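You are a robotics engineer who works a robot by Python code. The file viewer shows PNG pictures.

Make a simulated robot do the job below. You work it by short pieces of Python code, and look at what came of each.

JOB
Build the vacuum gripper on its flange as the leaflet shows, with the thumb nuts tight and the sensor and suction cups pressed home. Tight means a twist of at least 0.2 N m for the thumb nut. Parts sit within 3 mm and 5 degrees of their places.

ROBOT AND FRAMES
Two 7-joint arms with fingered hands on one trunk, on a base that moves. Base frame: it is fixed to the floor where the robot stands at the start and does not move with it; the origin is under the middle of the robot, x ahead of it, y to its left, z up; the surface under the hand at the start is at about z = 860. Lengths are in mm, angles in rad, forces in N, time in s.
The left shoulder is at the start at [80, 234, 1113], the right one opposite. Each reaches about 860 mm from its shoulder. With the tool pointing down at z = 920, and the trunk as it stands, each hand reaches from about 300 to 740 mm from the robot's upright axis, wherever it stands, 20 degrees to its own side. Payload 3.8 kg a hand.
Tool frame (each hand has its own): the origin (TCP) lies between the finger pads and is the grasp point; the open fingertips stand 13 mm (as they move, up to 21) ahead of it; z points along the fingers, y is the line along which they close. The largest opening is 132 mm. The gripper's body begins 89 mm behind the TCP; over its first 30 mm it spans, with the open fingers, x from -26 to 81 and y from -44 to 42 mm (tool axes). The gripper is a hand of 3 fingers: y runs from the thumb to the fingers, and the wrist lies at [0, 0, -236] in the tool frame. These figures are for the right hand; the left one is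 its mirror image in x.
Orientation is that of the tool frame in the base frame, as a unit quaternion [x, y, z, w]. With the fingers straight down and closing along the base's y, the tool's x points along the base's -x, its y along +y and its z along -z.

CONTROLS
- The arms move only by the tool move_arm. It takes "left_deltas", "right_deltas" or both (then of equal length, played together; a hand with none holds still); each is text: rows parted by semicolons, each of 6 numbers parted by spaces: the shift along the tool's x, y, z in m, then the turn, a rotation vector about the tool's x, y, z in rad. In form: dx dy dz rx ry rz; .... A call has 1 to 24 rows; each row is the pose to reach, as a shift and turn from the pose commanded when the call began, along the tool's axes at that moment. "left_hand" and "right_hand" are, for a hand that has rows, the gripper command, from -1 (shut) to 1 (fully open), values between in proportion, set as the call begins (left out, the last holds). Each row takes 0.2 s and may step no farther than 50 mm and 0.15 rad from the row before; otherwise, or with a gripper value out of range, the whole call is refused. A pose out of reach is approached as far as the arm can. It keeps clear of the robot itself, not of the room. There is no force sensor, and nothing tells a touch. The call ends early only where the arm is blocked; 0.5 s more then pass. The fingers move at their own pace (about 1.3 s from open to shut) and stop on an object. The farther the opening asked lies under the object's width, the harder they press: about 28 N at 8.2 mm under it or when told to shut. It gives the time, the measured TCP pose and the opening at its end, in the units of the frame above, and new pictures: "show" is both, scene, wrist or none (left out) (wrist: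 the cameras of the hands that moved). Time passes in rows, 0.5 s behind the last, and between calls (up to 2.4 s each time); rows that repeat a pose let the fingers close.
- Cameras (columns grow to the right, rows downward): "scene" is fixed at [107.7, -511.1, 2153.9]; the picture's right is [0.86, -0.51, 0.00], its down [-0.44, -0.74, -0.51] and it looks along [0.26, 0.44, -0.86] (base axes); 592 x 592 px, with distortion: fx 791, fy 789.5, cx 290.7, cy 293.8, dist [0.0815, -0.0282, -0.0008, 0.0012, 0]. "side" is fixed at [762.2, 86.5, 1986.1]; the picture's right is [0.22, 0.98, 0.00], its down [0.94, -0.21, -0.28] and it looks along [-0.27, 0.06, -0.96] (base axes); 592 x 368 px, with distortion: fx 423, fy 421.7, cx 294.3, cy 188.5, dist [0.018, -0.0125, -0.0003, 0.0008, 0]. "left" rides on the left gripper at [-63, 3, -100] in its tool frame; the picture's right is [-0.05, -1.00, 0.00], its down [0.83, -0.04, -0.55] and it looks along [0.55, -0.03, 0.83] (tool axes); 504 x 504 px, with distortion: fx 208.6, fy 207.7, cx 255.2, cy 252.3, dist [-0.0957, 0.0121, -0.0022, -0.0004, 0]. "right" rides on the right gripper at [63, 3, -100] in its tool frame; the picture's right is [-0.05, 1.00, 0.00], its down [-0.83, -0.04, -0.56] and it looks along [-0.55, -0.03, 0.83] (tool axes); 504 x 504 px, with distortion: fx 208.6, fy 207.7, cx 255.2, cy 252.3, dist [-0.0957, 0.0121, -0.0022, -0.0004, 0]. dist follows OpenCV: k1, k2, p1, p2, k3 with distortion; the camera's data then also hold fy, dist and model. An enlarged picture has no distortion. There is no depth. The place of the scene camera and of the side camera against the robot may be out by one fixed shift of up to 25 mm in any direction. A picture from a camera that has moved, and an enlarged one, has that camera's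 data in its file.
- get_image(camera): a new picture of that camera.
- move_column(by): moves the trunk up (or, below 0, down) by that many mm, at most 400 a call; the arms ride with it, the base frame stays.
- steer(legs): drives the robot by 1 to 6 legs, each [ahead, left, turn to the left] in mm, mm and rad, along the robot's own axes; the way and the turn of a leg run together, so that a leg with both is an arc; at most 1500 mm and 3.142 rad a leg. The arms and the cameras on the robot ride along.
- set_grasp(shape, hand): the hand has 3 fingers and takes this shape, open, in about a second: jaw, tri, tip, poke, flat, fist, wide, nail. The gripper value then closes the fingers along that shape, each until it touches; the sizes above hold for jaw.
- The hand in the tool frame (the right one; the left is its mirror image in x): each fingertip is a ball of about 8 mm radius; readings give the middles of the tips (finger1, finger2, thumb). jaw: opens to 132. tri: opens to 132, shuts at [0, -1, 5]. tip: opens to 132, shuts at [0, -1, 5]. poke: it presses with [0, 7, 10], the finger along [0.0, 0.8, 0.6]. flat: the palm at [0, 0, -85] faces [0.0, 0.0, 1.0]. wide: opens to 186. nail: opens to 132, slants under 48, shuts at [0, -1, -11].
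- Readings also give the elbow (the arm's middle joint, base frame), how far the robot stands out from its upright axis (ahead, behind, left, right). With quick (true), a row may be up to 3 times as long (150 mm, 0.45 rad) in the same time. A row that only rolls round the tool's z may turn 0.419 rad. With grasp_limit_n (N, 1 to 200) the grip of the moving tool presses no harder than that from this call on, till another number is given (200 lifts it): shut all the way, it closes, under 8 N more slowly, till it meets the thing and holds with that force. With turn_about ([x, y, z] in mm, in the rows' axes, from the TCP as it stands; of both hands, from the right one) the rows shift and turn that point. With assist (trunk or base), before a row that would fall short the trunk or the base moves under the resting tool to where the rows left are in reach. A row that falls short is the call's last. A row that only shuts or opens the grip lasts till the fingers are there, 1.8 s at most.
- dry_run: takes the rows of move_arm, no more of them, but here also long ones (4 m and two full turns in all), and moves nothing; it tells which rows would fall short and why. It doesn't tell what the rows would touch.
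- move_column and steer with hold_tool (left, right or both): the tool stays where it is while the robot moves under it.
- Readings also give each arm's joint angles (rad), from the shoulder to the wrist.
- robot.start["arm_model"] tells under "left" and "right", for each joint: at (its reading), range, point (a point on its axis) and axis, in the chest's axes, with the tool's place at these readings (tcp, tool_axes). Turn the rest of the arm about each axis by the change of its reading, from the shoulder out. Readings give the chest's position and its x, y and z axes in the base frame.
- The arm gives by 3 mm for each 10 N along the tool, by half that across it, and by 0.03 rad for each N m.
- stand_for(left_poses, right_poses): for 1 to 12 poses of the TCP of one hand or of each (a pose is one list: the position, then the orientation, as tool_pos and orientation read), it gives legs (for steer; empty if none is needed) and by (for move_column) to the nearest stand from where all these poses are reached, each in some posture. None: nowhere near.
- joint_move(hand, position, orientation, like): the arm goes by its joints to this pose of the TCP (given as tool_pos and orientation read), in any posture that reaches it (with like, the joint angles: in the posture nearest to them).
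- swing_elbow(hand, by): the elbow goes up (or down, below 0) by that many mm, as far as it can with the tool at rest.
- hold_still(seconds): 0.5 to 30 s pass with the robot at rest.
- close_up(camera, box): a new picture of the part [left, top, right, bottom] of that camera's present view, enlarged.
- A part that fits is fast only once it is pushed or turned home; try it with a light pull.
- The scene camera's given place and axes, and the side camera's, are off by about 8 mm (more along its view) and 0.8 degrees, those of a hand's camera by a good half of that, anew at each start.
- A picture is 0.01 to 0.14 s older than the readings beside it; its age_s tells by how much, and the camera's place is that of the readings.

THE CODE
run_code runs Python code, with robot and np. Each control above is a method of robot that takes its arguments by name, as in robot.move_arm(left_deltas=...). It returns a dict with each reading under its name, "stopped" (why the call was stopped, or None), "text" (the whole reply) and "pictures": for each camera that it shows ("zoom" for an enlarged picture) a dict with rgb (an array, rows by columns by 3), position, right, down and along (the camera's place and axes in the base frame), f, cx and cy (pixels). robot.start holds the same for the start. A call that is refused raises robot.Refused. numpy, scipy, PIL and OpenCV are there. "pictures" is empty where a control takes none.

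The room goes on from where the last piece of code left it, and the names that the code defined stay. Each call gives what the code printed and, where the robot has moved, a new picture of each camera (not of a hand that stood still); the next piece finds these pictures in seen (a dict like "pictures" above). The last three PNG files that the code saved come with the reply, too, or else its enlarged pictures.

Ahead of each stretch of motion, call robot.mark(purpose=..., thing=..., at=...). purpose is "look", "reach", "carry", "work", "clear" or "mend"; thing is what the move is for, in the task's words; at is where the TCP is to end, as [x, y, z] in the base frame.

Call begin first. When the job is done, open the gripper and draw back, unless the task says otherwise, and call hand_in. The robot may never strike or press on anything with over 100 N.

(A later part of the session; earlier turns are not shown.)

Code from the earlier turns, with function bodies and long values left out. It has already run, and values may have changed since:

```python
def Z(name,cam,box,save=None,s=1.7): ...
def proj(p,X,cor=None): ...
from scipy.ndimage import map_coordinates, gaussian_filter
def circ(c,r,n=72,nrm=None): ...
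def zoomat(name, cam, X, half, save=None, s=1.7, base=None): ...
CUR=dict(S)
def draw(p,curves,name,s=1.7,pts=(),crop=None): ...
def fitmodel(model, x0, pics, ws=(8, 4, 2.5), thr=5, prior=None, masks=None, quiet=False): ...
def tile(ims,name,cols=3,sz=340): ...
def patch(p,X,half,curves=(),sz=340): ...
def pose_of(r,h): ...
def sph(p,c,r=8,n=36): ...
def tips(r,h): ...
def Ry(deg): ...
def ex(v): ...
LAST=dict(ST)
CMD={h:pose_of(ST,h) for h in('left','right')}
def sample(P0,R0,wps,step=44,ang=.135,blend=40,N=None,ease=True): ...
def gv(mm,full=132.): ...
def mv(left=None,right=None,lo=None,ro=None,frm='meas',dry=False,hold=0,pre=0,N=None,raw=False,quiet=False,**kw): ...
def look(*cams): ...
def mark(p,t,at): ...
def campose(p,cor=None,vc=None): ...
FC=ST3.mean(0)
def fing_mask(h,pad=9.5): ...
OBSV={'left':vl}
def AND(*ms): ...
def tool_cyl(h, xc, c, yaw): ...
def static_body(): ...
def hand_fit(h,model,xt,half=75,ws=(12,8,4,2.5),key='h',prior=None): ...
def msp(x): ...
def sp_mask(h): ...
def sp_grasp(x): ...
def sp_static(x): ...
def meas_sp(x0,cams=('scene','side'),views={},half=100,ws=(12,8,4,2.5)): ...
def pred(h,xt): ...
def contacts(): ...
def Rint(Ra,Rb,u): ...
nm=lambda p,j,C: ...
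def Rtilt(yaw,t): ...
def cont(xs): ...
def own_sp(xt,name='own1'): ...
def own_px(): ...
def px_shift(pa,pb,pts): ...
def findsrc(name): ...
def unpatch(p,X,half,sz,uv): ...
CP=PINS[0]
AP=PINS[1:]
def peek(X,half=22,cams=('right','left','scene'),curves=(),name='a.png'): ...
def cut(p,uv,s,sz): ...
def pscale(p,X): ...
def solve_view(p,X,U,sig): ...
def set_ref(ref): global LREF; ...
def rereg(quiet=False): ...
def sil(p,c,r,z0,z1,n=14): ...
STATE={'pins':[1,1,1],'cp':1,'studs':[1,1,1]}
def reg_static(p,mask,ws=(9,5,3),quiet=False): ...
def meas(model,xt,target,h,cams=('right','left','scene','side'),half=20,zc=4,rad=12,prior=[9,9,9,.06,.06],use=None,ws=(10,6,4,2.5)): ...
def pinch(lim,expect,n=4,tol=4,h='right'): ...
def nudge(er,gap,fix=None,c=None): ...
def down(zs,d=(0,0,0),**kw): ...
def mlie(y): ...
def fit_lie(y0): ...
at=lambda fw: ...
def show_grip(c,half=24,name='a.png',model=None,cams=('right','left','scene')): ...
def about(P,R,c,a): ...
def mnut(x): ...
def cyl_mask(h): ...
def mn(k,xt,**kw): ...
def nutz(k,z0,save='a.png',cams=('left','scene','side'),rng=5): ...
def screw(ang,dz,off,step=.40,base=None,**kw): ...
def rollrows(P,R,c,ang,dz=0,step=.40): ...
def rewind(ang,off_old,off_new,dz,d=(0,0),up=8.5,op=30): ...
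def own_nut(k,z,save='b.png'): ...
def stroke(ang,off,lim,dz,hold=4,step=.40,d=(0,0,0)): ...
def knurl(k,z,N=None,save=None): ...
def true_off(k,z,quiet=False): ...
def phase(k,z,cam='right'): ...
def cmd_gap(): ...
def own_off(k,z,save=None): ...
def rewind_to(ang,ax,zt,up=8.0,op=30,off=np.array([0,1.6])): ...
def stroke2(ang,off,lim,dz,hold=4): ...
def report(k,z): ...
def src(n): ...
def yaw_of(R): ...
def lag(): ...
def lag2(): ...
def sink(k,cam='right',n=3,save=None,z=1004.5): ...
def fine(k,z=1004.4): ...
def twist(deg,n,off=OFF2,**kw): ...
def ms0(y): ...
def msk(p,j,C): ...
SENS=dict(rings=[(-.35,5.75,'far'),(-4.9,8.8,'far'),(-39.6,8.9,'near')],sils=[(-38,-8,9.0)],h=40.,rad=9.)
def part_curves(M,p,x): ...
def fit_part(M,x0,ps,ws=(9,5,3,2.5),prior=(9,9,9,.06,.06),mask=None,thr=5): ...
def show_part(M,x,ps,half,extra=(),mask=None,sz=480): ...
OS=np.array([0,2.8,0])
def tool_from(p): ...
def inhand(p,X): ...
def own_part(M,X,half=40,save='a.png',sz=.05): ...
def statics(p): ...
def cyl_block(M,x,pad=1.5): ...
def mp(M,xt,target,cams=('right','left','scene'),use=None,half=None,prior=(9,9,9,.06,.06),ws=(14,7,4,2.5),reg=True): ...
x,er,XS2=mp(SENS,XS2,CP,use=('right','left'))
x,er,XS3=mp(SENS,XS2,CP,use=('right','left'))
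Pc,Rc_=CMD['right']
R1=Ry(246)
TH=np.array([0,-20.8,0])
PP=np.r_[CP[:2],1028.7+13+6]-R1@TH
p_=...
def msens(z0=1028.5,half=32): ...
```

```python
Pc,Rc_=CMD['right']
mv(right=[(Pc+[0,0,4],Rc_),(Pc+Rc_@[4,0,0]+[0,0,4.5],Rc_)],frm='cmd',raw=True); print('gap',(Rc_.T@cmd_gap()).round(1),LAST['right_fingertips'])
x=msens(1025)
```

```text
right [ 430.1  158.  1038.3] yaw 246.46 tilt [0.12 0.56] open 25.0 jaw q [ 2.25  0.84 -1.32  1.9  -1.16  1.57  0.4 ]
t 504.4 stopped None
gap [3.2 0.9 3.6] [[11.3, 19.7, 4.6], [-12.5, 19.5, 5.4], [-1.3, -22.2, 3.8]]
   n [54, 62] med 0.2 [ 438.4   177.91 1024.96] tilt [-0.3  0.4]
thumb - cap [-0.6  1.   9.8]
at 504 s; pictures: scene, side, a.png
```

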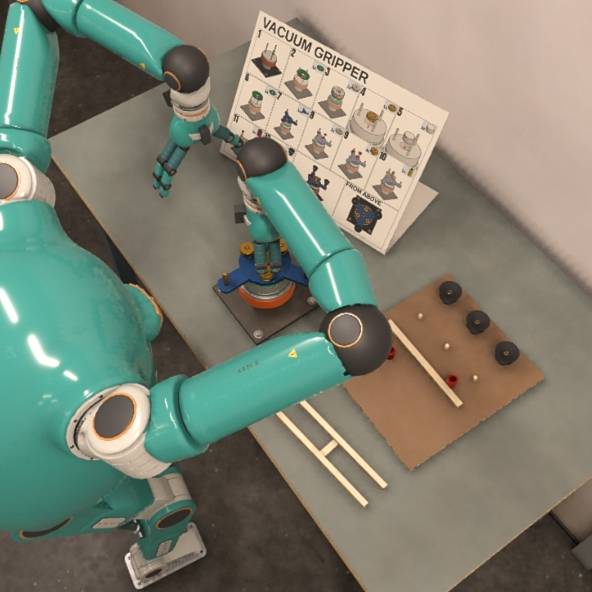

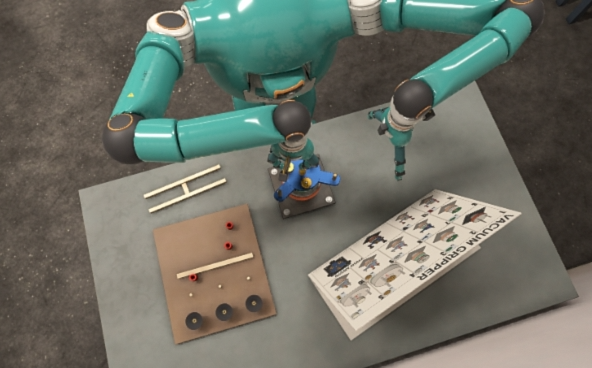

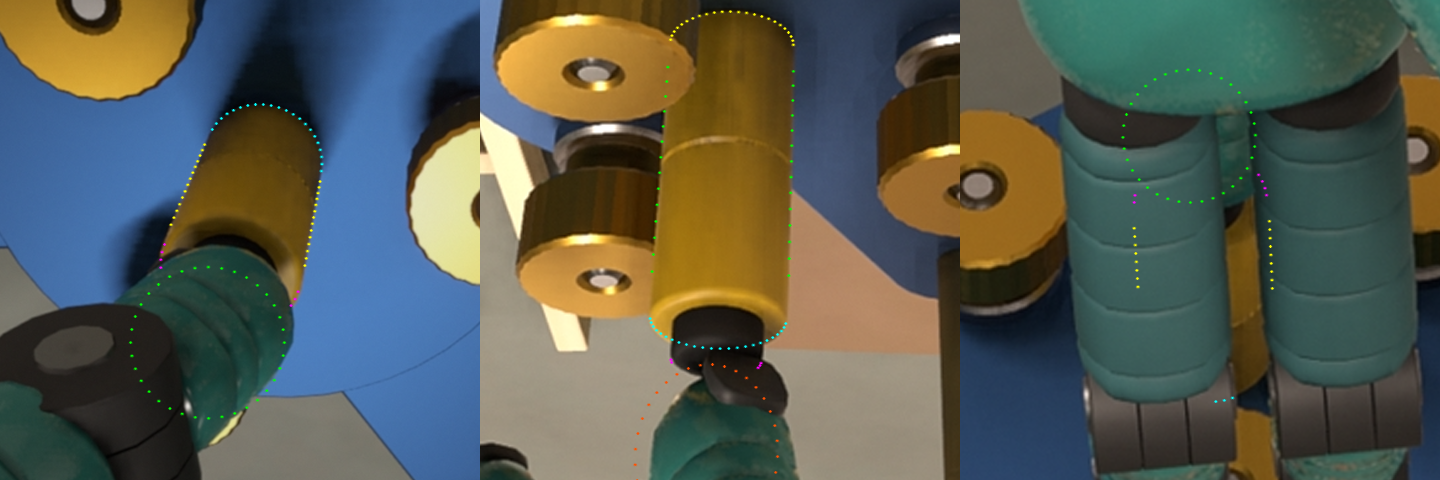

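```python
look('scene','side'); SL={}; ims=[]
def ms1(y): return [circ([y[0],y[1],y[2]-.3],y[3]-.1,48),circ([y[0],y[1],870.3],y[3]-.1,48),circ([y[0],y[1],y[2]],y[4],32)]
def msk(p,j,C):
    o,_=campose(p); d=((o-C)*(C-C.mean(0))).sum(1)
    return d<0 if j==0 else d>0 if j==1 else np.ones(len(C),bool)
for n,c in(('s1',(512.6,-31.7)),('s2',(564.8,-43.7)),('s3',(626.1,-143.2))):
    ps=[zoomat(n+k,k,[*c,881],25) for k in('scene','side')]
    y=fitmodel(ms1,[*c,892,8.5,5.6],ps,ws=(9,5,3,2.5),masks=msk,prior=[5,5,2,1,1]); print(n,y.round(2)); SL[n]=y[:3]
    ims+=[patch(q,[*c,881],20,ms1(y),400) for q in ps]
tile(ims,'a.png',3,400)
```

```text
n 75 med 0.11 s1 [515.39 -30.48 904.58   5.99   5.81]
   n 123 med 0.3 s2 [564.72 -43.71 891.74   8.85   5.89]
   n 136 med 0.26 s3 [ 626.04 -143.18  892.02    8.88    5.95]
at 504 s; pictures: a.png
```

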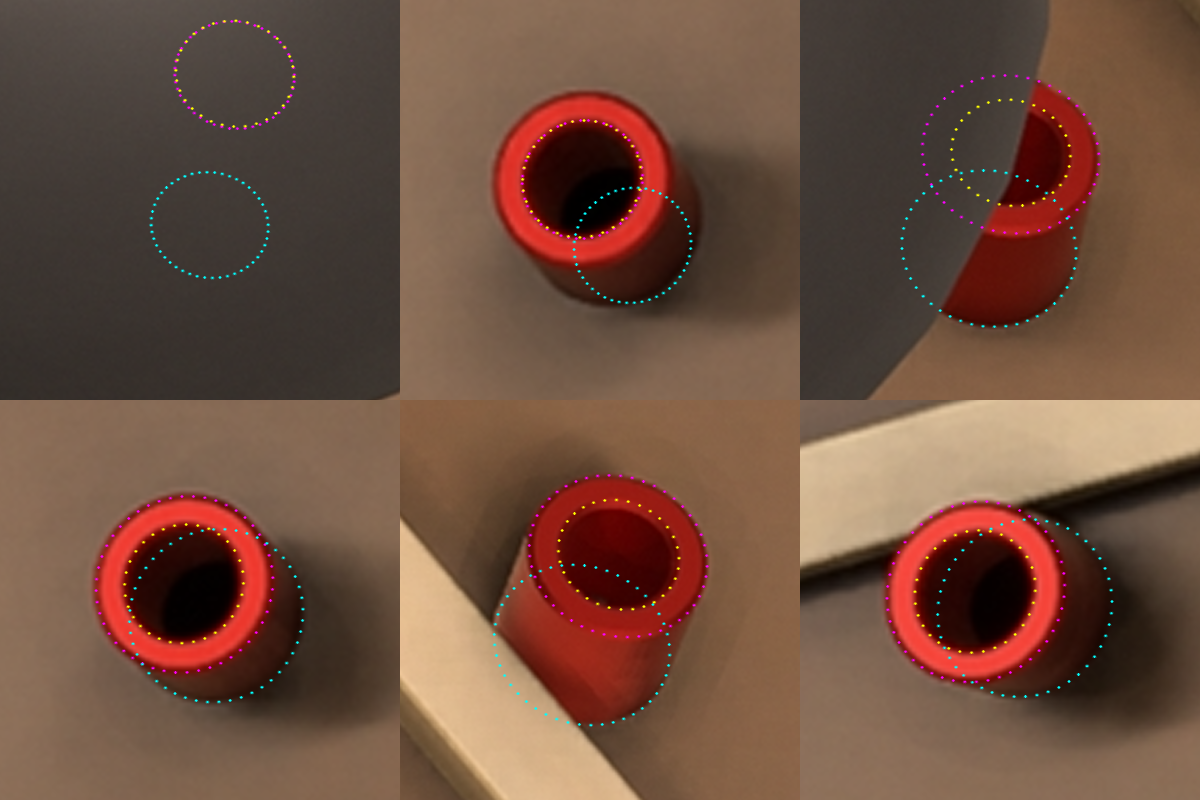

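```python
SLV=dict(rings=[(-.5,8.9,'far'),(-21.5,8.9,'near'),(-.1,5.95,'all')],sils=[(-20,-2.5,9.0)],h=22.,rad=9.)
SL['s1']=np.array([512.6,-31.7,892.]); SL['s2'][2]=892; SL['s3'][2]=892
RS=Ry(228); HS=SL['s1']+[0,0,15]-RS@OS
Pc,Rc_=CMD['right']; P_,R_=pose_of(LAST,'right'); P1=np.r_[P_[:2],1044.]
mark('reach','sleeve',HS)
p_=[(P1,Rc_)]+sample(P1,Rc_,[(P1+[4,-10,10],Rc_),(np.array([470,60,1045.]),Ry(238)),(HS+[-4,8,50],RS),(HS+[0,0,8],RS)],step=38,blend=25,ease=False)+[(HS,RS)]
print(len(p_)); print(np.array([np.r_[p[0],yaw_of(p[1])] for p in p_]).round(0))
mv(right=p_,frm='cmd',raw=True,ro=gv(27))
x,t=own_part(SLV,SL['s1'],half=36,sz=1.5)
```

```text
10
[[ 430.  158. 1044.  246.]
 [ 442.  129. 1052.  244.]
 [ 455.   97. 1049.  241.]
 [ 468.   66. 1043.  238.]
 [ 480.   40. 1024.  236.]
 [ 491.   18. 1000.  233.]
 [ 502.   -4.  976.  230.]
 [ 511.  -22.  948.  228.]
 [ 514.  -30.  915.  228.]
 [ 514.  -30.  907.  228.]]
right [514.  -28.9 906.3] yaw 228.16 tilt [0.15 0.07] open 27.6 jaw q [ 1.91  1.25 -1.47  1.93 -1.42  1.4   0.24]
t 506.9 stopped None
   n [94] med 0.3 [513.13 -33.4  894.  ] tilt [0.1 0.3]
   in hand [ 1.36  3.55 14.46]
at 507 s; pictures: scene, right, side, a.png
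```

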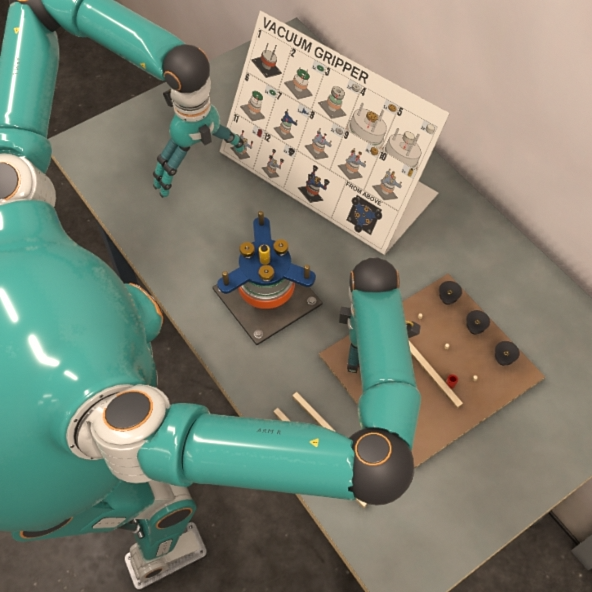

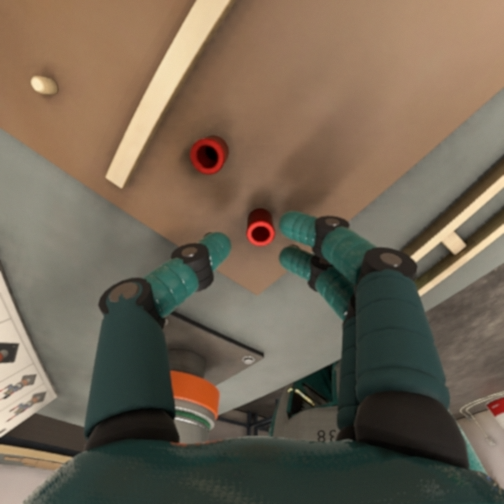

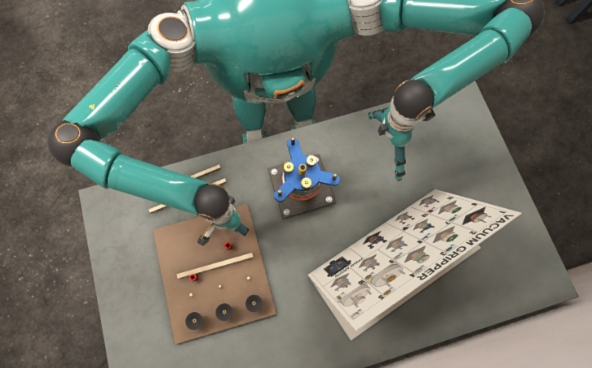

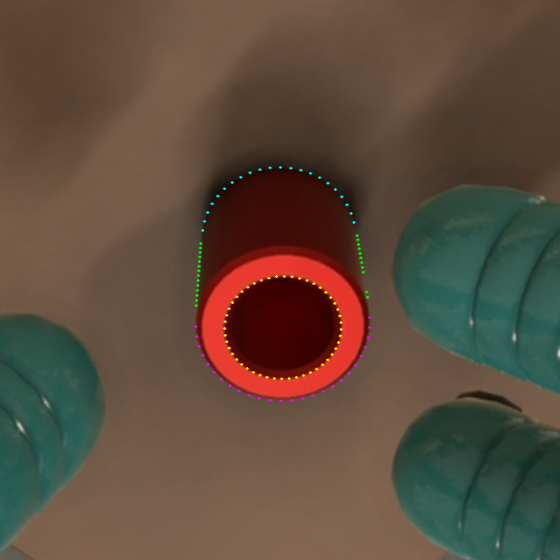

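```python
def go_grip(t,tgt,k=.85):
    Pc,Rc_=CMD['right']; d=np.array(t)-tgt; G_=Pc+Rc_@np.r_[d[:2]*k,d[2]]; h=d[2]
    mv(right=[(G_+[0,0,h*.6],Rc_),(G_+[0,0,h*.22],Rc_),(G_,Rc_)],frm='cmd',raw=True)
mark('reach','sleeve',HS-[0,0,16])
go_grip(t,[.6,2.6,-1.0])
x,t=own_part(SLV,x[:3],half=36,sz=1.5)
```

```text
right [513.9 -30.9 890.6] yaw 228.16 tilt [0.15 0.07] open 27.6 jaw q [ 1.88  1.24 -1.48  1.93 -1.45  1.38  0.24]
t 507.8 stopped None
   n [26] med 0.49 [511.24 -32.28 889.92] tilt [-0.  0.]
   in hand [-0.25  5.32  1.42]
at 508 s; pictures: scene, right, side, a.png
```

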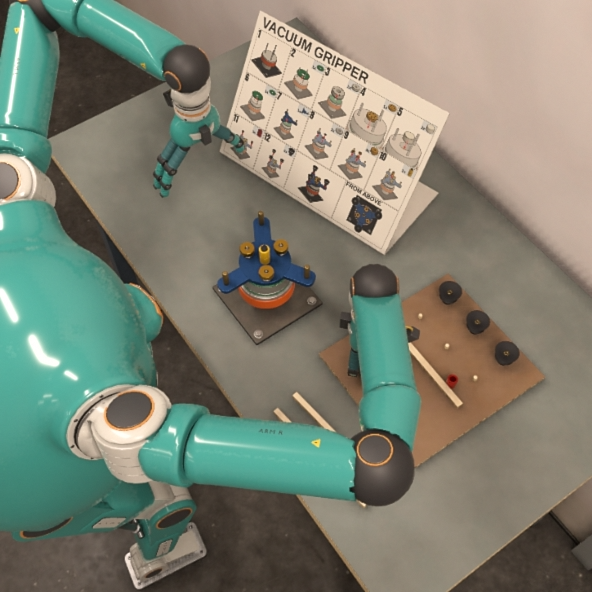

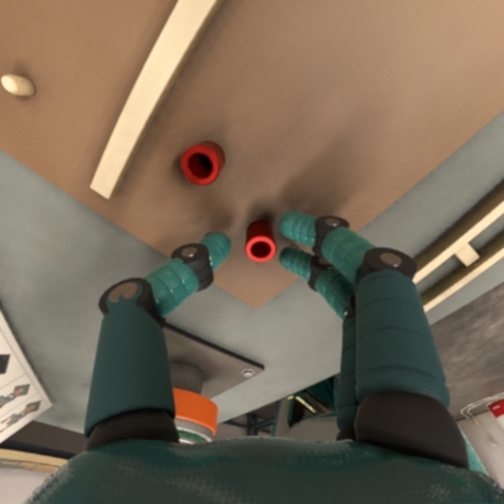

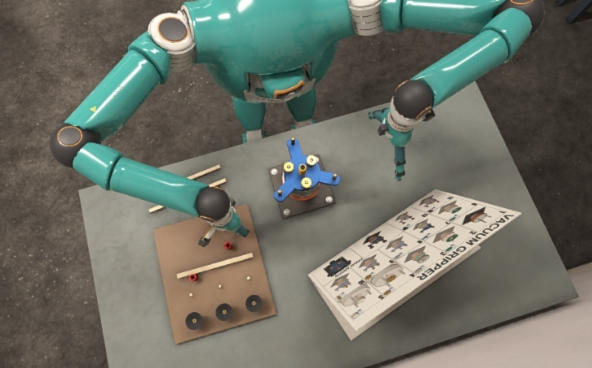

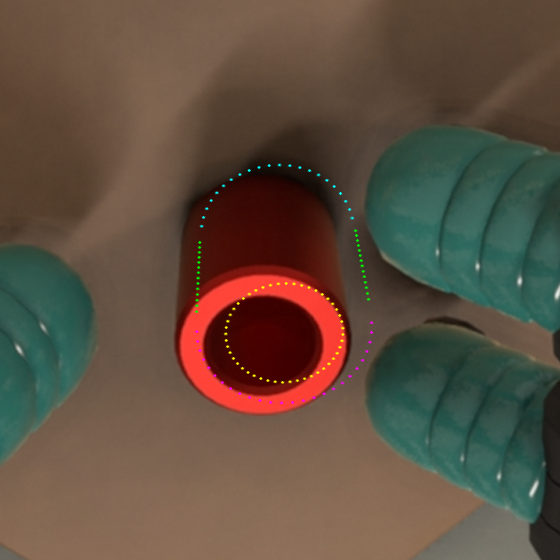

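```python
def coarse(M,x0,ps,rng=6,st=.5,mask=None,zr=(0,)):
    Gs=[]
    for p in ps:
        g=gaussian_filter(p['rgb'].astype(float),(1.5,1.5,0)); Gs.append(np.minimum(np.sqrt((np.gradient(g,axis=0)**2+np.gradient(g,axis=1)**2).sum(2)),9))
    Cs=[np.concatenate([C[m&(mask(p,C) if mask else True)] for C,m in part_curves(M,p,np.array(x0,float))]) for p in ps]; best=None
    for dz in zr:
        for dx in np.arange(-rng,rng+.01,st):
            for dy in np.arange(-rng,rng+.01,st):
                sc=0
                for p,G,C in zip(ps,Gs,Cs):
                    if len(C): U=proj(p,C+[dx,dy,dz]); sc+=map_coordinates(G,[U[:,1],U[:,0]],order=1).sum()
                if best is None or sc>best[0]: best=(sc,dx,dy,dz)
    return np.array(x0,float)+[best[1],best[2],best[3],0,0]
def own_part(M,X,half=40,save='a.png',sz=1.5,st=.004):
    OBSV['right']=None; look('right'); ps=[zoomat('op','right',np.array(X)-[0,0,M['h']/2],half)]
    fm=fing_mask('right',9.5); x0=coarse(M,np.r_[X,0,0],ps,mask=fm)
    x=fit_part(M,x0,ps,ws=(7,4,3,2.5),prior=(20,20,sz,st,st),mask=fm); t=inhand(CUR['right'],x[:3]); print('   in hand',t.round(2))
    if save: tile(show_part(M,x,ps,half*.85,mask=fm,sz=560),save,1,560)
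    return x,t
x,t=own_part(SLV,SL['s1'],half=36)
```

```text
n [90] med 0.24 [512.05 -29.99 890.42] tilt [-0.2 -0.3]
   in hand [-1.17  3.08  0.92]
at 508 s; pictures: a.png
```

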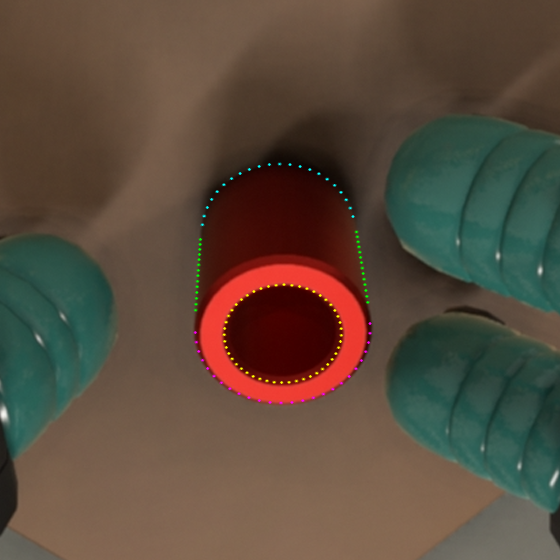

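```python
Pc,Rc_=CMD['right']; P1=Pc+Rc_@np.array([-.9,.3,0])
mv(right=[(P1,Rc_)]*5,frm='cmd',raw=True,ro=-1,grasp_limit_n=5); print(LAST['right_fingertips'])
x,t=own_part(SLV,x[:3],half=36,st=.05)
```

```text
right [513.5 -30.1 890.3] yaw 228.16 tilt [0.15 0.07] open 9.7 jaw q [ 1.88  1.24 -1.48  1.93 -1.45  1.38  0.25]
t 509.9 stopped None
[[12.4, 14.5, 4.9], [-12.1, 9.7, 4.8], [-0.4, -12.5, 3.5]]
   n [58] med 0.11 [514.23 -34.04 892.65] tilt [ 2.2 -0.6]
   in hand [ 2.68  3.44 -1.56]
at 510 s; pictures: scene, right, side, a.png
```

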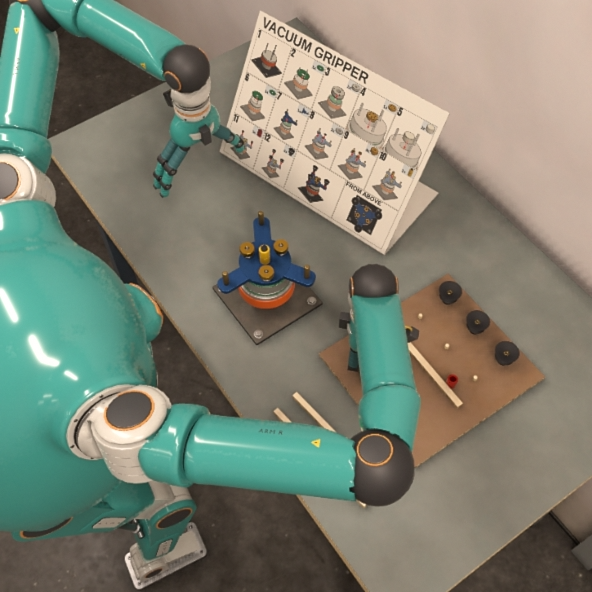

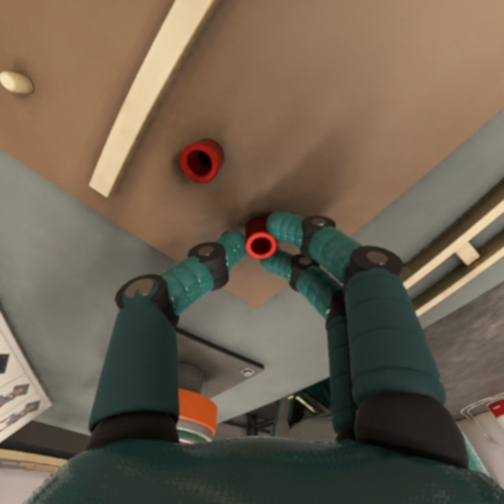

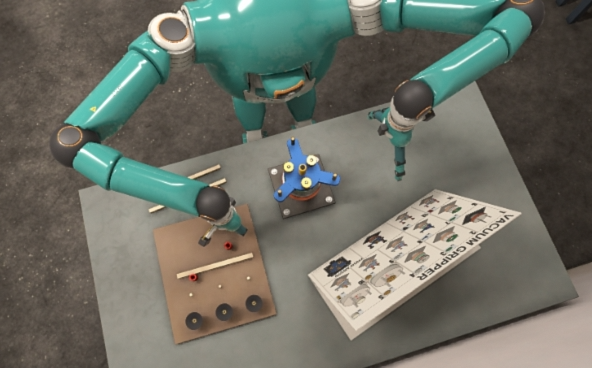

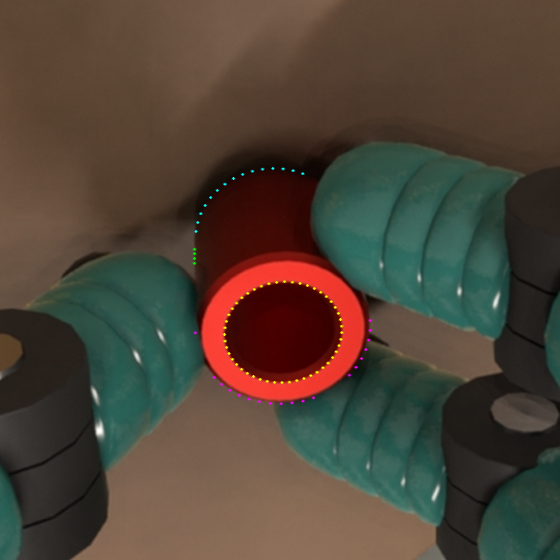

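```python
pa=Z('w_e','right',[205,190,315,300])
Pc,Rc_=CMD['right']; mark('carry','sleeve',AP[2]+[0,0,28])
mv(right=[(Pc+[0,0,z],Rc_) for z in(2,6,12)],frm='cmd',raw=True); print(LAST['right_fingertips'])
pb=Z('w_e','right',[205,190,315,300]); tile([pa['rgb'],pb['rgb'],np.clip(128+2*(pb['rgb'].astype(int)-pa['rgb']),0,255).astype(np.uint8)],'a.png',3,504)
```

```text
right [514.  -30.5 903.9] yaw 228.16 tilt [0.15 0.07] open 9.8 jaw q [ 1.93  1.26 -1.48  1.94 -1.42  1.4   0.24]
t 511.1 stopped None
[[12.4, 14.5, 4.9], [-12.4, 9.8, 6.3], [-0.4, -12.5, 3.5]]
at 511 s; pictures: scene, right, side, a.png
```

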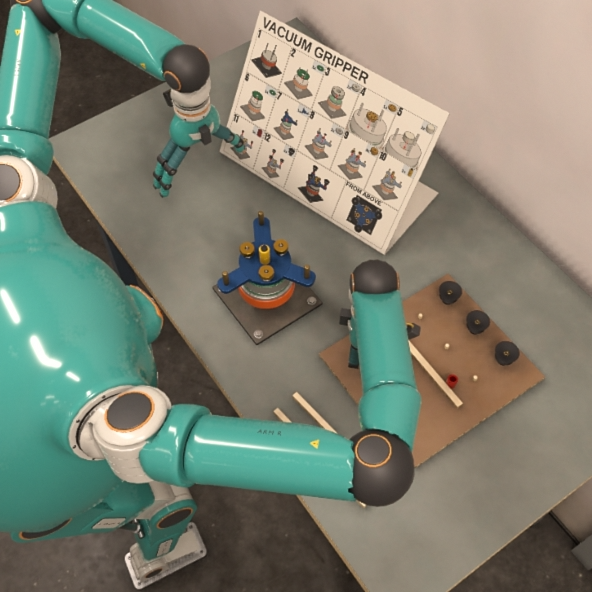

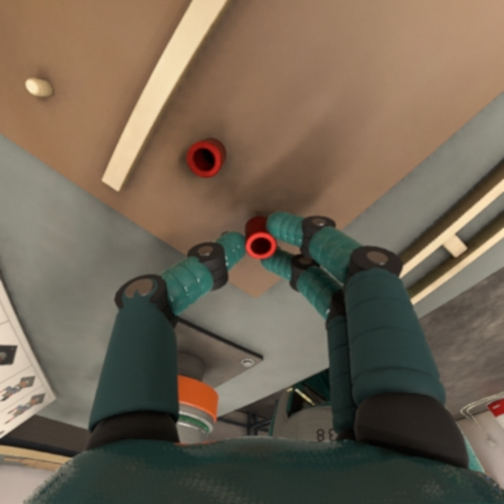

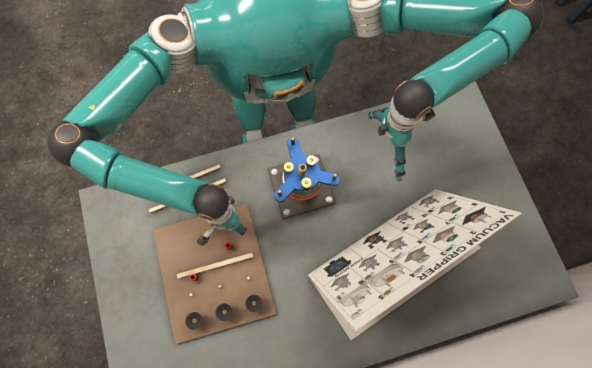

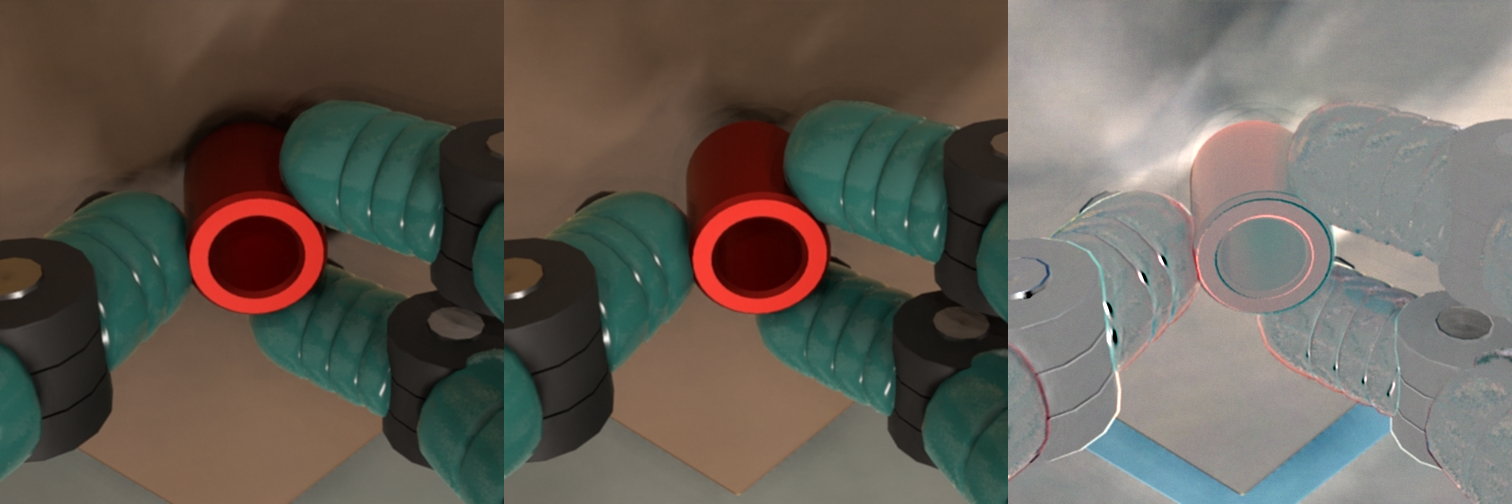

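```python
XV=(np.array([1.8,3.0,-1.2]),np.array([0,0,-1.]))
def mp(M,xt,target,cams=('right','left','scene'),use=None,half=None,prior=(9,9,9,.06,.06),ws=(7,4,3,2.5),reg=True,rng=4,zr=(-2,-1,0,1,2),xm=None):
    rereg(); look('right','scene','side'); P,R=pose_of(LAST,'right'); c=P+R@xt[0]; n=R@xt[1]; x0=np.r_[c,-n[1],n[0]]; half=half or M['h']*.5+14
    fm=fing_mask('right',10)
    if xm: fm=AND(fm,xm)
    pr=zoomat('regR','right',np.r_[(np.array(target[:2])+FC[:2])/2,1000],90); OBSV['right']=reg_static(pr,AND(AND(fing_mask('right',11),cyl_block(M,x0,3)),placed_block())) if reg else None
    ps=[zoomat('m'+k,k,c-[0,0,M['h']/2],half+8) for k in cams]
    for q in ps: q['view']=OBSV.get(q['cam'])
    us=[q for q in ps if use is None or q['cam'] in use]
    x1=coarse(M,x0,us,rng=rng,st=.67,mask=fm,zr=zr)
    x=fit_part(M,x1,us,ws=ws,prior=prior,mask=fm)
    n=ex([x[3],x[4],0])[:,2]; b=x[:3]-M['h']*n; print('bottom - target',(b-target).round(2))
    tile(show_part(M,x,ps,half,extra=[circ(target,3.35,16)],mask=fm)+[draw(pr,[C[m] for C,m in statics(pr) if m.any()],None,1)],'a.png',2 if len(cams)==3 else 3,480)
    return x,b-target,(R.T@(x[:3]-P),R.T@n)
PLACED=[(SENS,np.r_[CP[:2],1025.1,0,0])]
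def placed_block():
    bs=[cyl_block(M,x,1.0) for M,x in PLACED]
    return lambda p,C:np.all([b(p,C) for b in bs],0)
HV=tool_cyl('right',XV,AP[2]+[0,0,22+7.5],200)
Pc,Rc_=CMD['right']
p_=sample(Pc,Rc_,[(np.array([510,-12,975.]),Ry(222)),(np.array([496,55,1050.]),Ry(208)),(HV[0]+[1,-12,7],HV[1]),HV],step=22,ang=.08,blend=25)
print(len(p_)); print(np.array([p[0] for p in p_]).round(0))
mv(right=p_,frm='cmd',raw=True)
x,er,XV2=mp(SLV,XV,AP[2],use=('right','left'))
```

```text
12
[[ 513.  -27.  916.]
 [ 512.  -22.  937.]
 [ 511.  -16.  958.]
 [ 509.   -7.  978.]
 [ 506.    6.  995.]
 [ 503.   20. 1011.]
 [ 500.   35. 1027.]
 [ 497.   51. 1042.]
 [ 493.   70. 1050.]
 [ 490.   92. 1052.]
 [ 487.  108. 1051.]
 [ 487.  116. 1046.]]
right [ 487.   114.8 1047.1] yaw 199.95 tilt [-0.16 -0.03] open 10.2 jaw q [ 2.28  0.93 -1.42  1.76 -1.14  1.59  0.98]
t 513.9 stopped None
  left view: n 28 shift [ 0.1 -0.5] res 0.26
  own view: n 105 [-0.12  0.91  0.32] [0.17 0.01 0.04]
   n [69, 14] med 0.22 [ 485.49  111.84 1048.4 ] tilt [0.6 0. ]
bottom - target [ 0.96 -0.9   8.41]
at 514 s; pictures: scene, right, side, a.png
```

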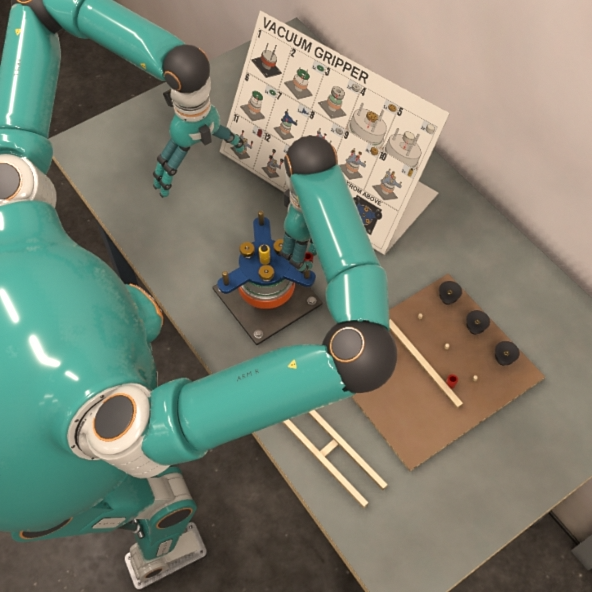

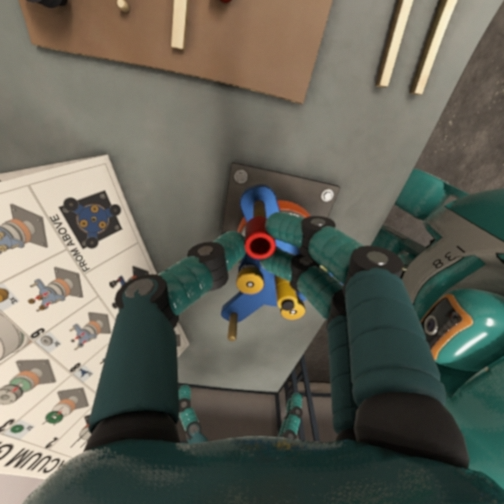

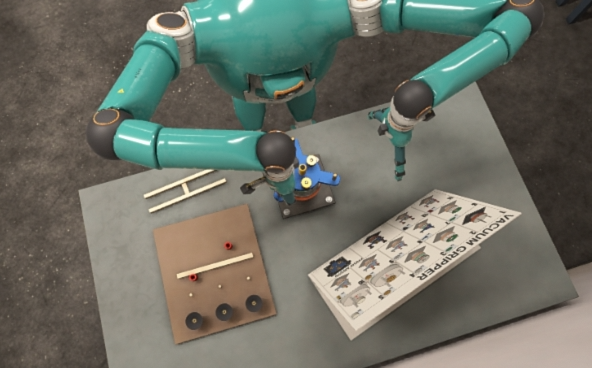

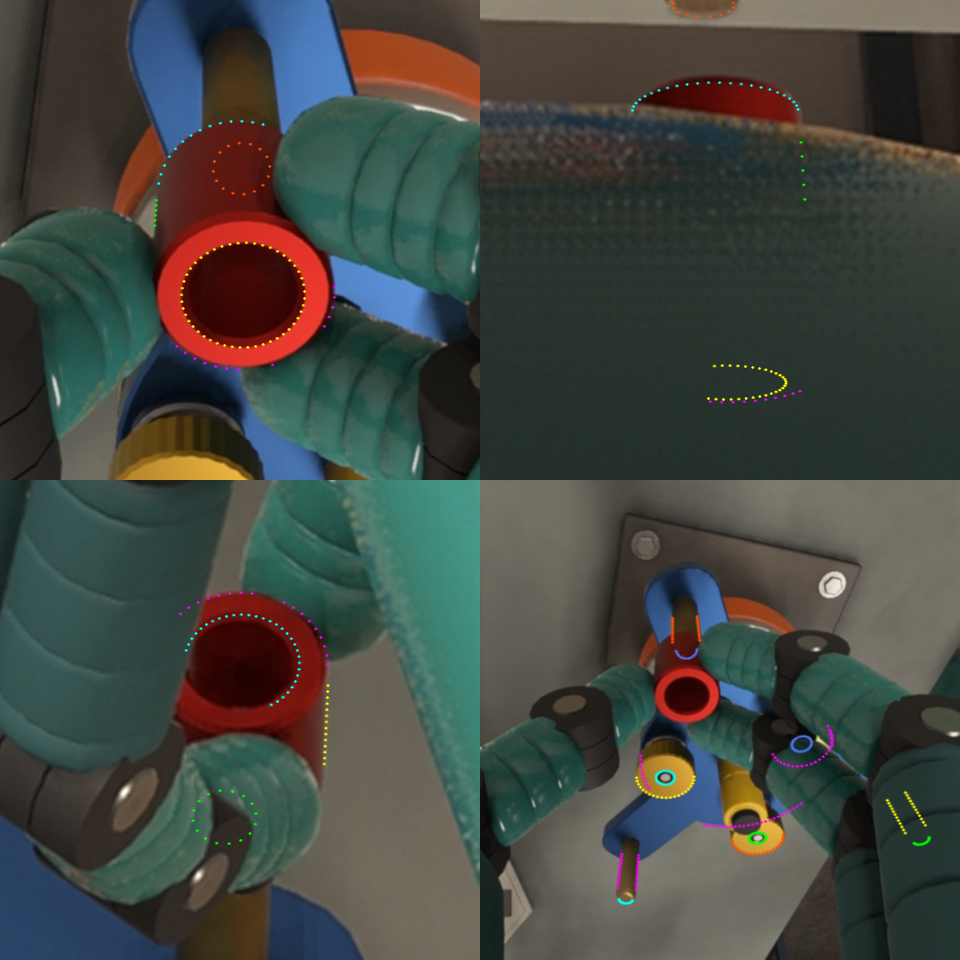

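```python
print(cmd_gap().round(1))
mark('carry','sleeve',CMD['right'][0]-[0,0,39])
down([3,6,8.5,11.5,16,24,32,37,39.3],d=(-.7,.6,0))
x,er,XV3=mp(SLV,XV2,AP[2],use=('right','left')); print(cmd_gap().round(1),XV3[0].round(1),XV2[0].round(1))
```

```text
[ 0.3  0.7 -0.7]
right [ 485.7  115.8 1008.4] yaw 200.04 tilt [-0.16 -0.03] open 8.8 jaw q [ 2.22  0.93 -1.44  1.82 -1.21  1.52  1.  ]
t 516.0 stopped None
  tips [[12.2, 13.4, 5.0], [-12.0, 8.6, 5.2], [0.3, -12.7, 2.7]]
  left view: n 28 shift [ 0.2 -0.7] res 0.21
  own view: n 88 [ 0.21 -0.49 -0.29] [ 0.1  -0.02  0.09]
   n [52, 42] med 0.2 [ 484.16  112.75 1009.14] tilt [ 0.1 -1.7]
bottom - target [  0.28  -0.2  -30.84]
[ 0.8  0.4 -1.4] [ 2.3  2.5 -0.7] [ 2.3  2.4 -1.3]
at 516 s; pictures: scene, right, side, a.png
```

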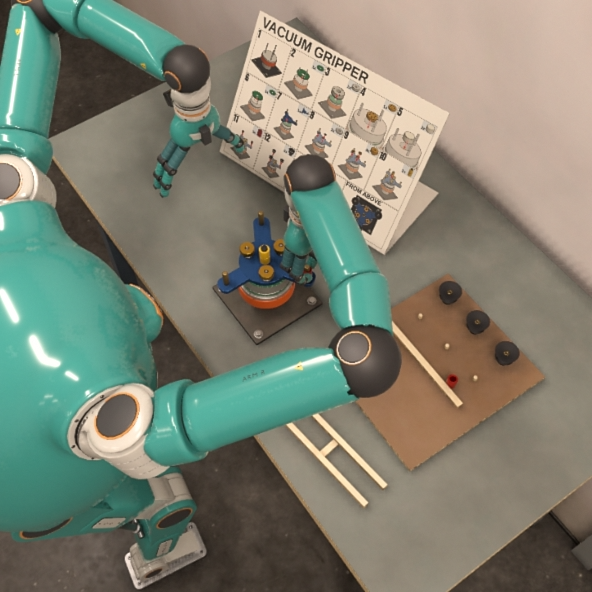

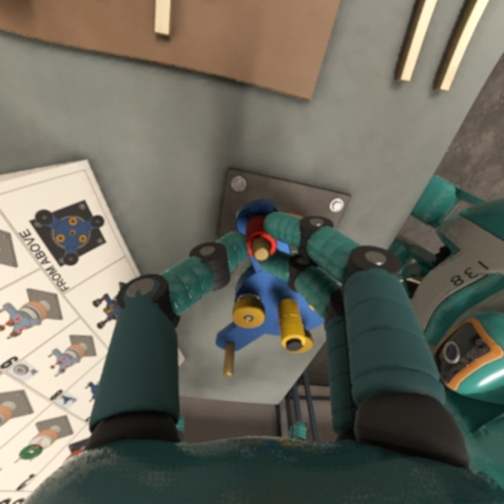

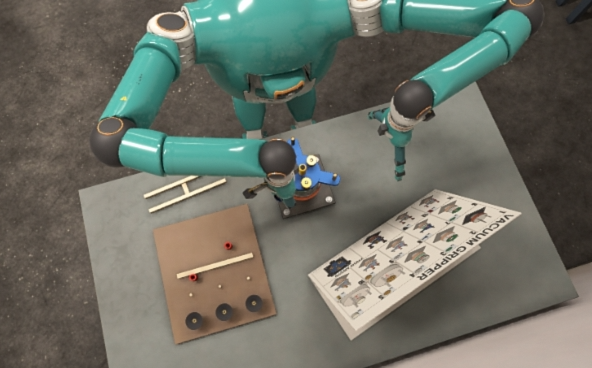

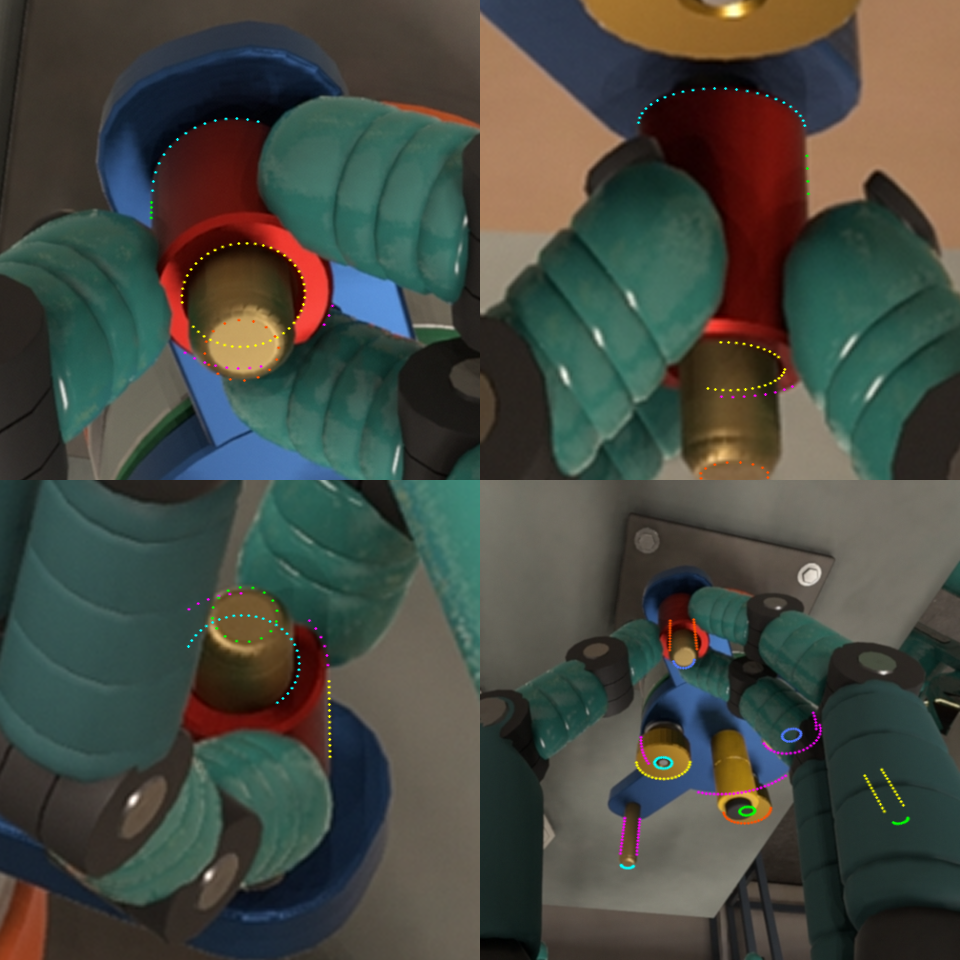

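```python
def leave_to(H,Rh,op,ztop=1046,via=None,hold=1,step=38,low=1.0):
    Pc,Rc_=CMD['right']; P1=Pc+[0,0,5]
    w=[(np.r_[Pc[:2],ztop],Rc_)]+(via or [])+[(H+[-4,8,50],Rh),(H+[0,0,8],Rh)]
    p_=[(Pc-[0,0,low],Rc_)]*hold+[(Pc,Rc_),(P1,Rc_)]+sample(P1,Rc_,w,step=step,blend=14,ease=False)+[(H,Rh)]
    print(len(p_)); print(np.array([np.r_[p[0],yaw_of(p[1])] for p in p_]).round(0).tolist())
    return mv(right=p_,frm='cmd',raw=True,ro=gv(op))
RS=Ry(228); HS=SL['s2']+[0,0,15]-RS@OS
mark('reach','sleeve',HS)
leave_to(HS,RS,27,low=0)
STATE['pins']=[1,1,0]; PLACED.append((SLV,np.r_[AP[2][:2],1007.2,0,0]))
x,t=own_part(SLV,SL['s2'],half=36,sz=.6)
```

```text
11
[[486.0, 116.0, 1007.0, 200.0], [486.0, 116.0, 1007.0, 200.0], [486.0, 116.0, 1012.0, 200.0], [490.0, 109.0, 1041.0, 201.0], [504.0, 80.0, 1025.0, 207.0], [520.0, 51.0, 1007.0, 212.0], [535.0, 21.0, 990.0, 218.0], [550.0, -8.0, 972.0, 223.0], [563.0, -34.0, 951.0, 228.0], [567.0, -42.0, 915.0, 228.0], [567.0, -42.0, 907.0, 228.0]]
right [566.9 -42.6 906.6] yaw 228.06 tilt [ 0. -0.] open 27.1 jaw q [ 1.92  1.18 -1.5   1.7  -1.4   1.41  0.08]
t 519.5 stopped None
   n [103] med 0.33 [564.47 -43.58 891.95] tilt [0.  0.3]
   in hand [ 0.41  3.66 15.11]
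at 520 s; pictures: scene, right, side, a.png
```

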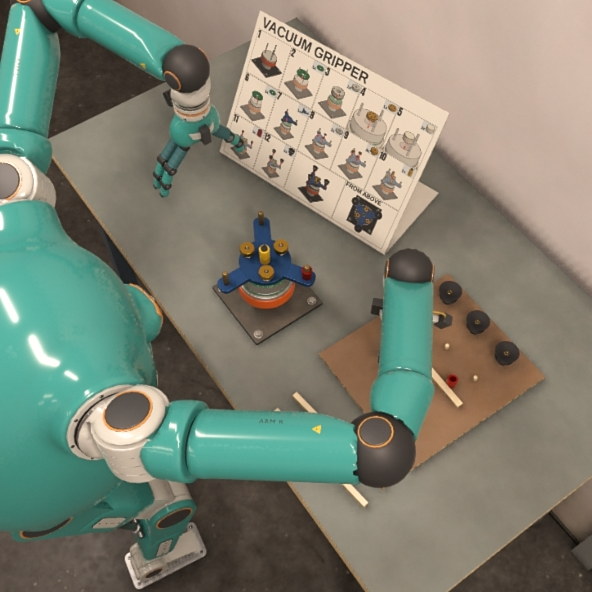

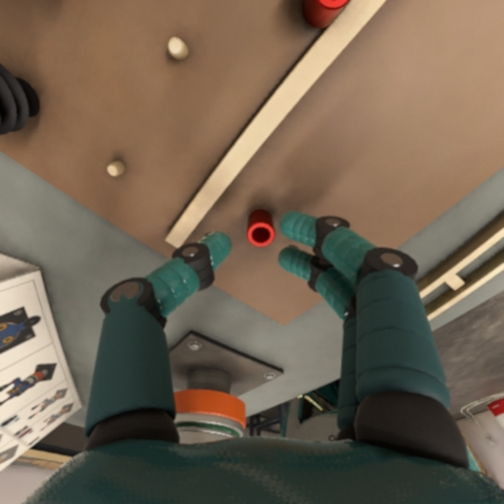

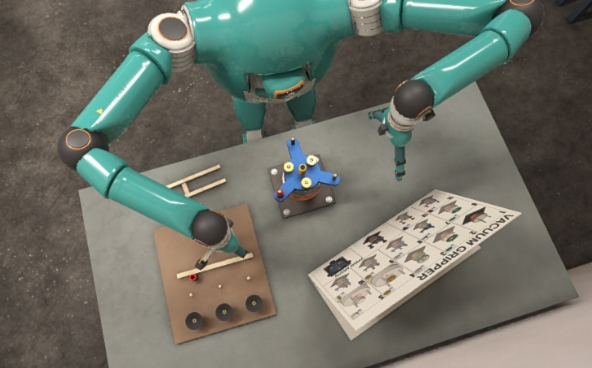

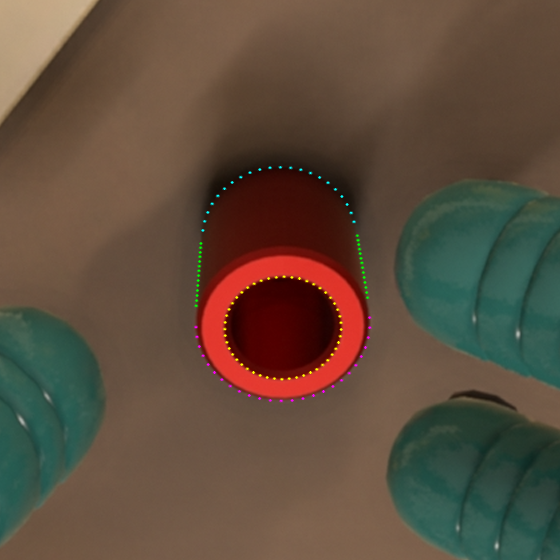

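```python
mark('reach','sleeve',HS-[0,0,16])
go_grip(t,[.3,2.6,-1.0])
x,t=own_part(SLV,SL['s2'],half=36,sz=1.0)
if abs(t[0]-.2)<1.8 and abs(t[1]-2.6)<2:
    pinch(5,10,4); x,t=own_part(SLV,x[:3],half=36,st=.05)
```

```text
right [567.5 -42.3 891.5] yaw 228.06 tilt [ 0. -0.] open 27.1 jaw q [ 1.9   1.18 -1.5   1.7  -1.42  1.39  0.09]
t 520.4 stopped None
   n [99] med 0.33 [565.33 -43.42 891.98] tilt [0.4 0.1]
   in hand [ 0.03  3.27 -0.85]
right [567.5 -42.4 891.6] yaw 228.06 tilt [ 0. -0.] open 7.6 jaw q [ 1.9   1.18 -1.5   1.7  -1.42  1.39  0.09]
t 522.2 stopped None
  tips [[12.3, 13.0, 4.5], [-11.8, 12.8, 6.3], [-0.2, -12.9, 4.0]]
   n [56] med 0.09 [565.85 -44.59 893.12] tilt [ 0.4 -1.2]
   in hand [ 1.2   3.68 -1.9 ]
at 522 s; pictures: scene, right, side, a.png
```

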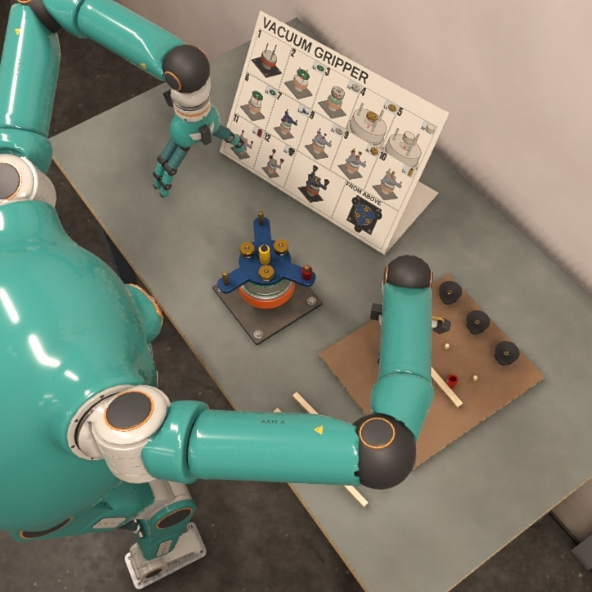

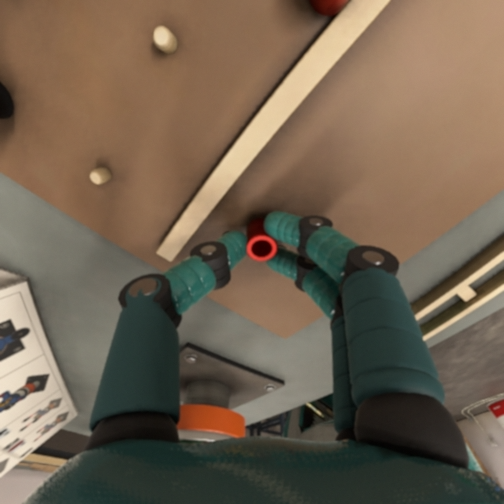

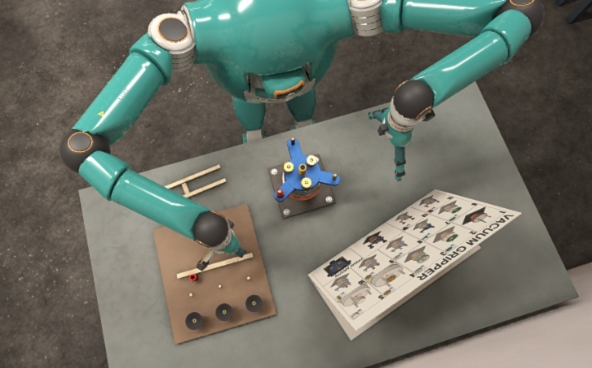

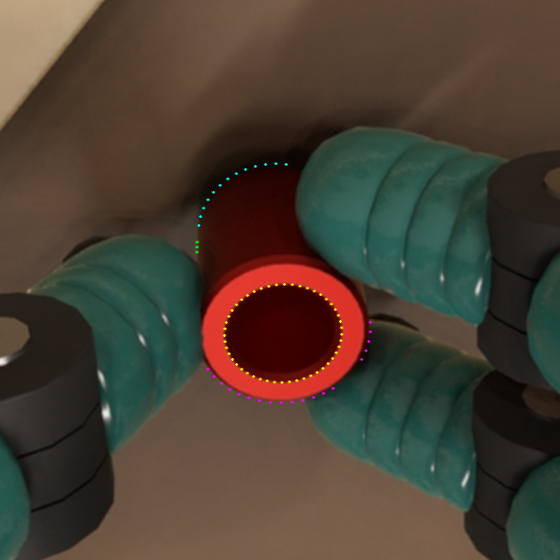

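```python
XV=(np.array([.3,3.2,-1.2]),np.array([0,0,-1.]))
HV=tool_cyl('right',XV,AP[1]+[0,0,22+7],192)
Pc,Rc_=CMD['right']; mark('carry','sleeve',HV[0])
p_=[(Pc+[0,0,z],Rc_) for z in(3,11)]+sample(Pc+[0,0,11],Rc_,[(Pc+[-8,5,55],Ry(226)),(np.array([425,60,1040.]),Ry(206)),(HV[0]+[8,-14,8],HV[1]),HV],step=24,ang=.08,blend=25)
print(len(p_)); print(np.array([p[0] for p in p_]).round(0).tolist())
mv(right=p_,frm='cmd',raw=True,dry=True)
```

```text
19
[[566.0, -42.0, 894.0], [566.0, -42.0, 902.0], [564.0, -41.0, 915.0], [558.0, -37.0, 937.0], [546.0, -29.0, 954.0], [530.0, -17.0, 966.0], [514.0, -5.0, 977.0], [498.0, 7.0, 988.0], [482.0, 18.0, 1000.0], [466.0, 30.0, 1011.0], [450.0, 42.0, 1022.0], [434.0, 54.0, 1033.0], [420.0, 71.0, 1041.0], [408.0, 90.0, 1044.0], [397.0, 110.0, 1047.0], [385.0, 129.0, 1050.0], [374.0, 149.0, 1052.0], [365.0, 164.0, 1050.0], [361.0, 171.0, 1046.0]]
19 rows: every row is in reach
right fingertips at the last pose, as now bent (base frame): [[352.0, 157.0, 1041.0], [347.0, 180.0, 1040.0], [374.0, 174.0, 1042.0]]
at 522 s; pictures: scene, side
```

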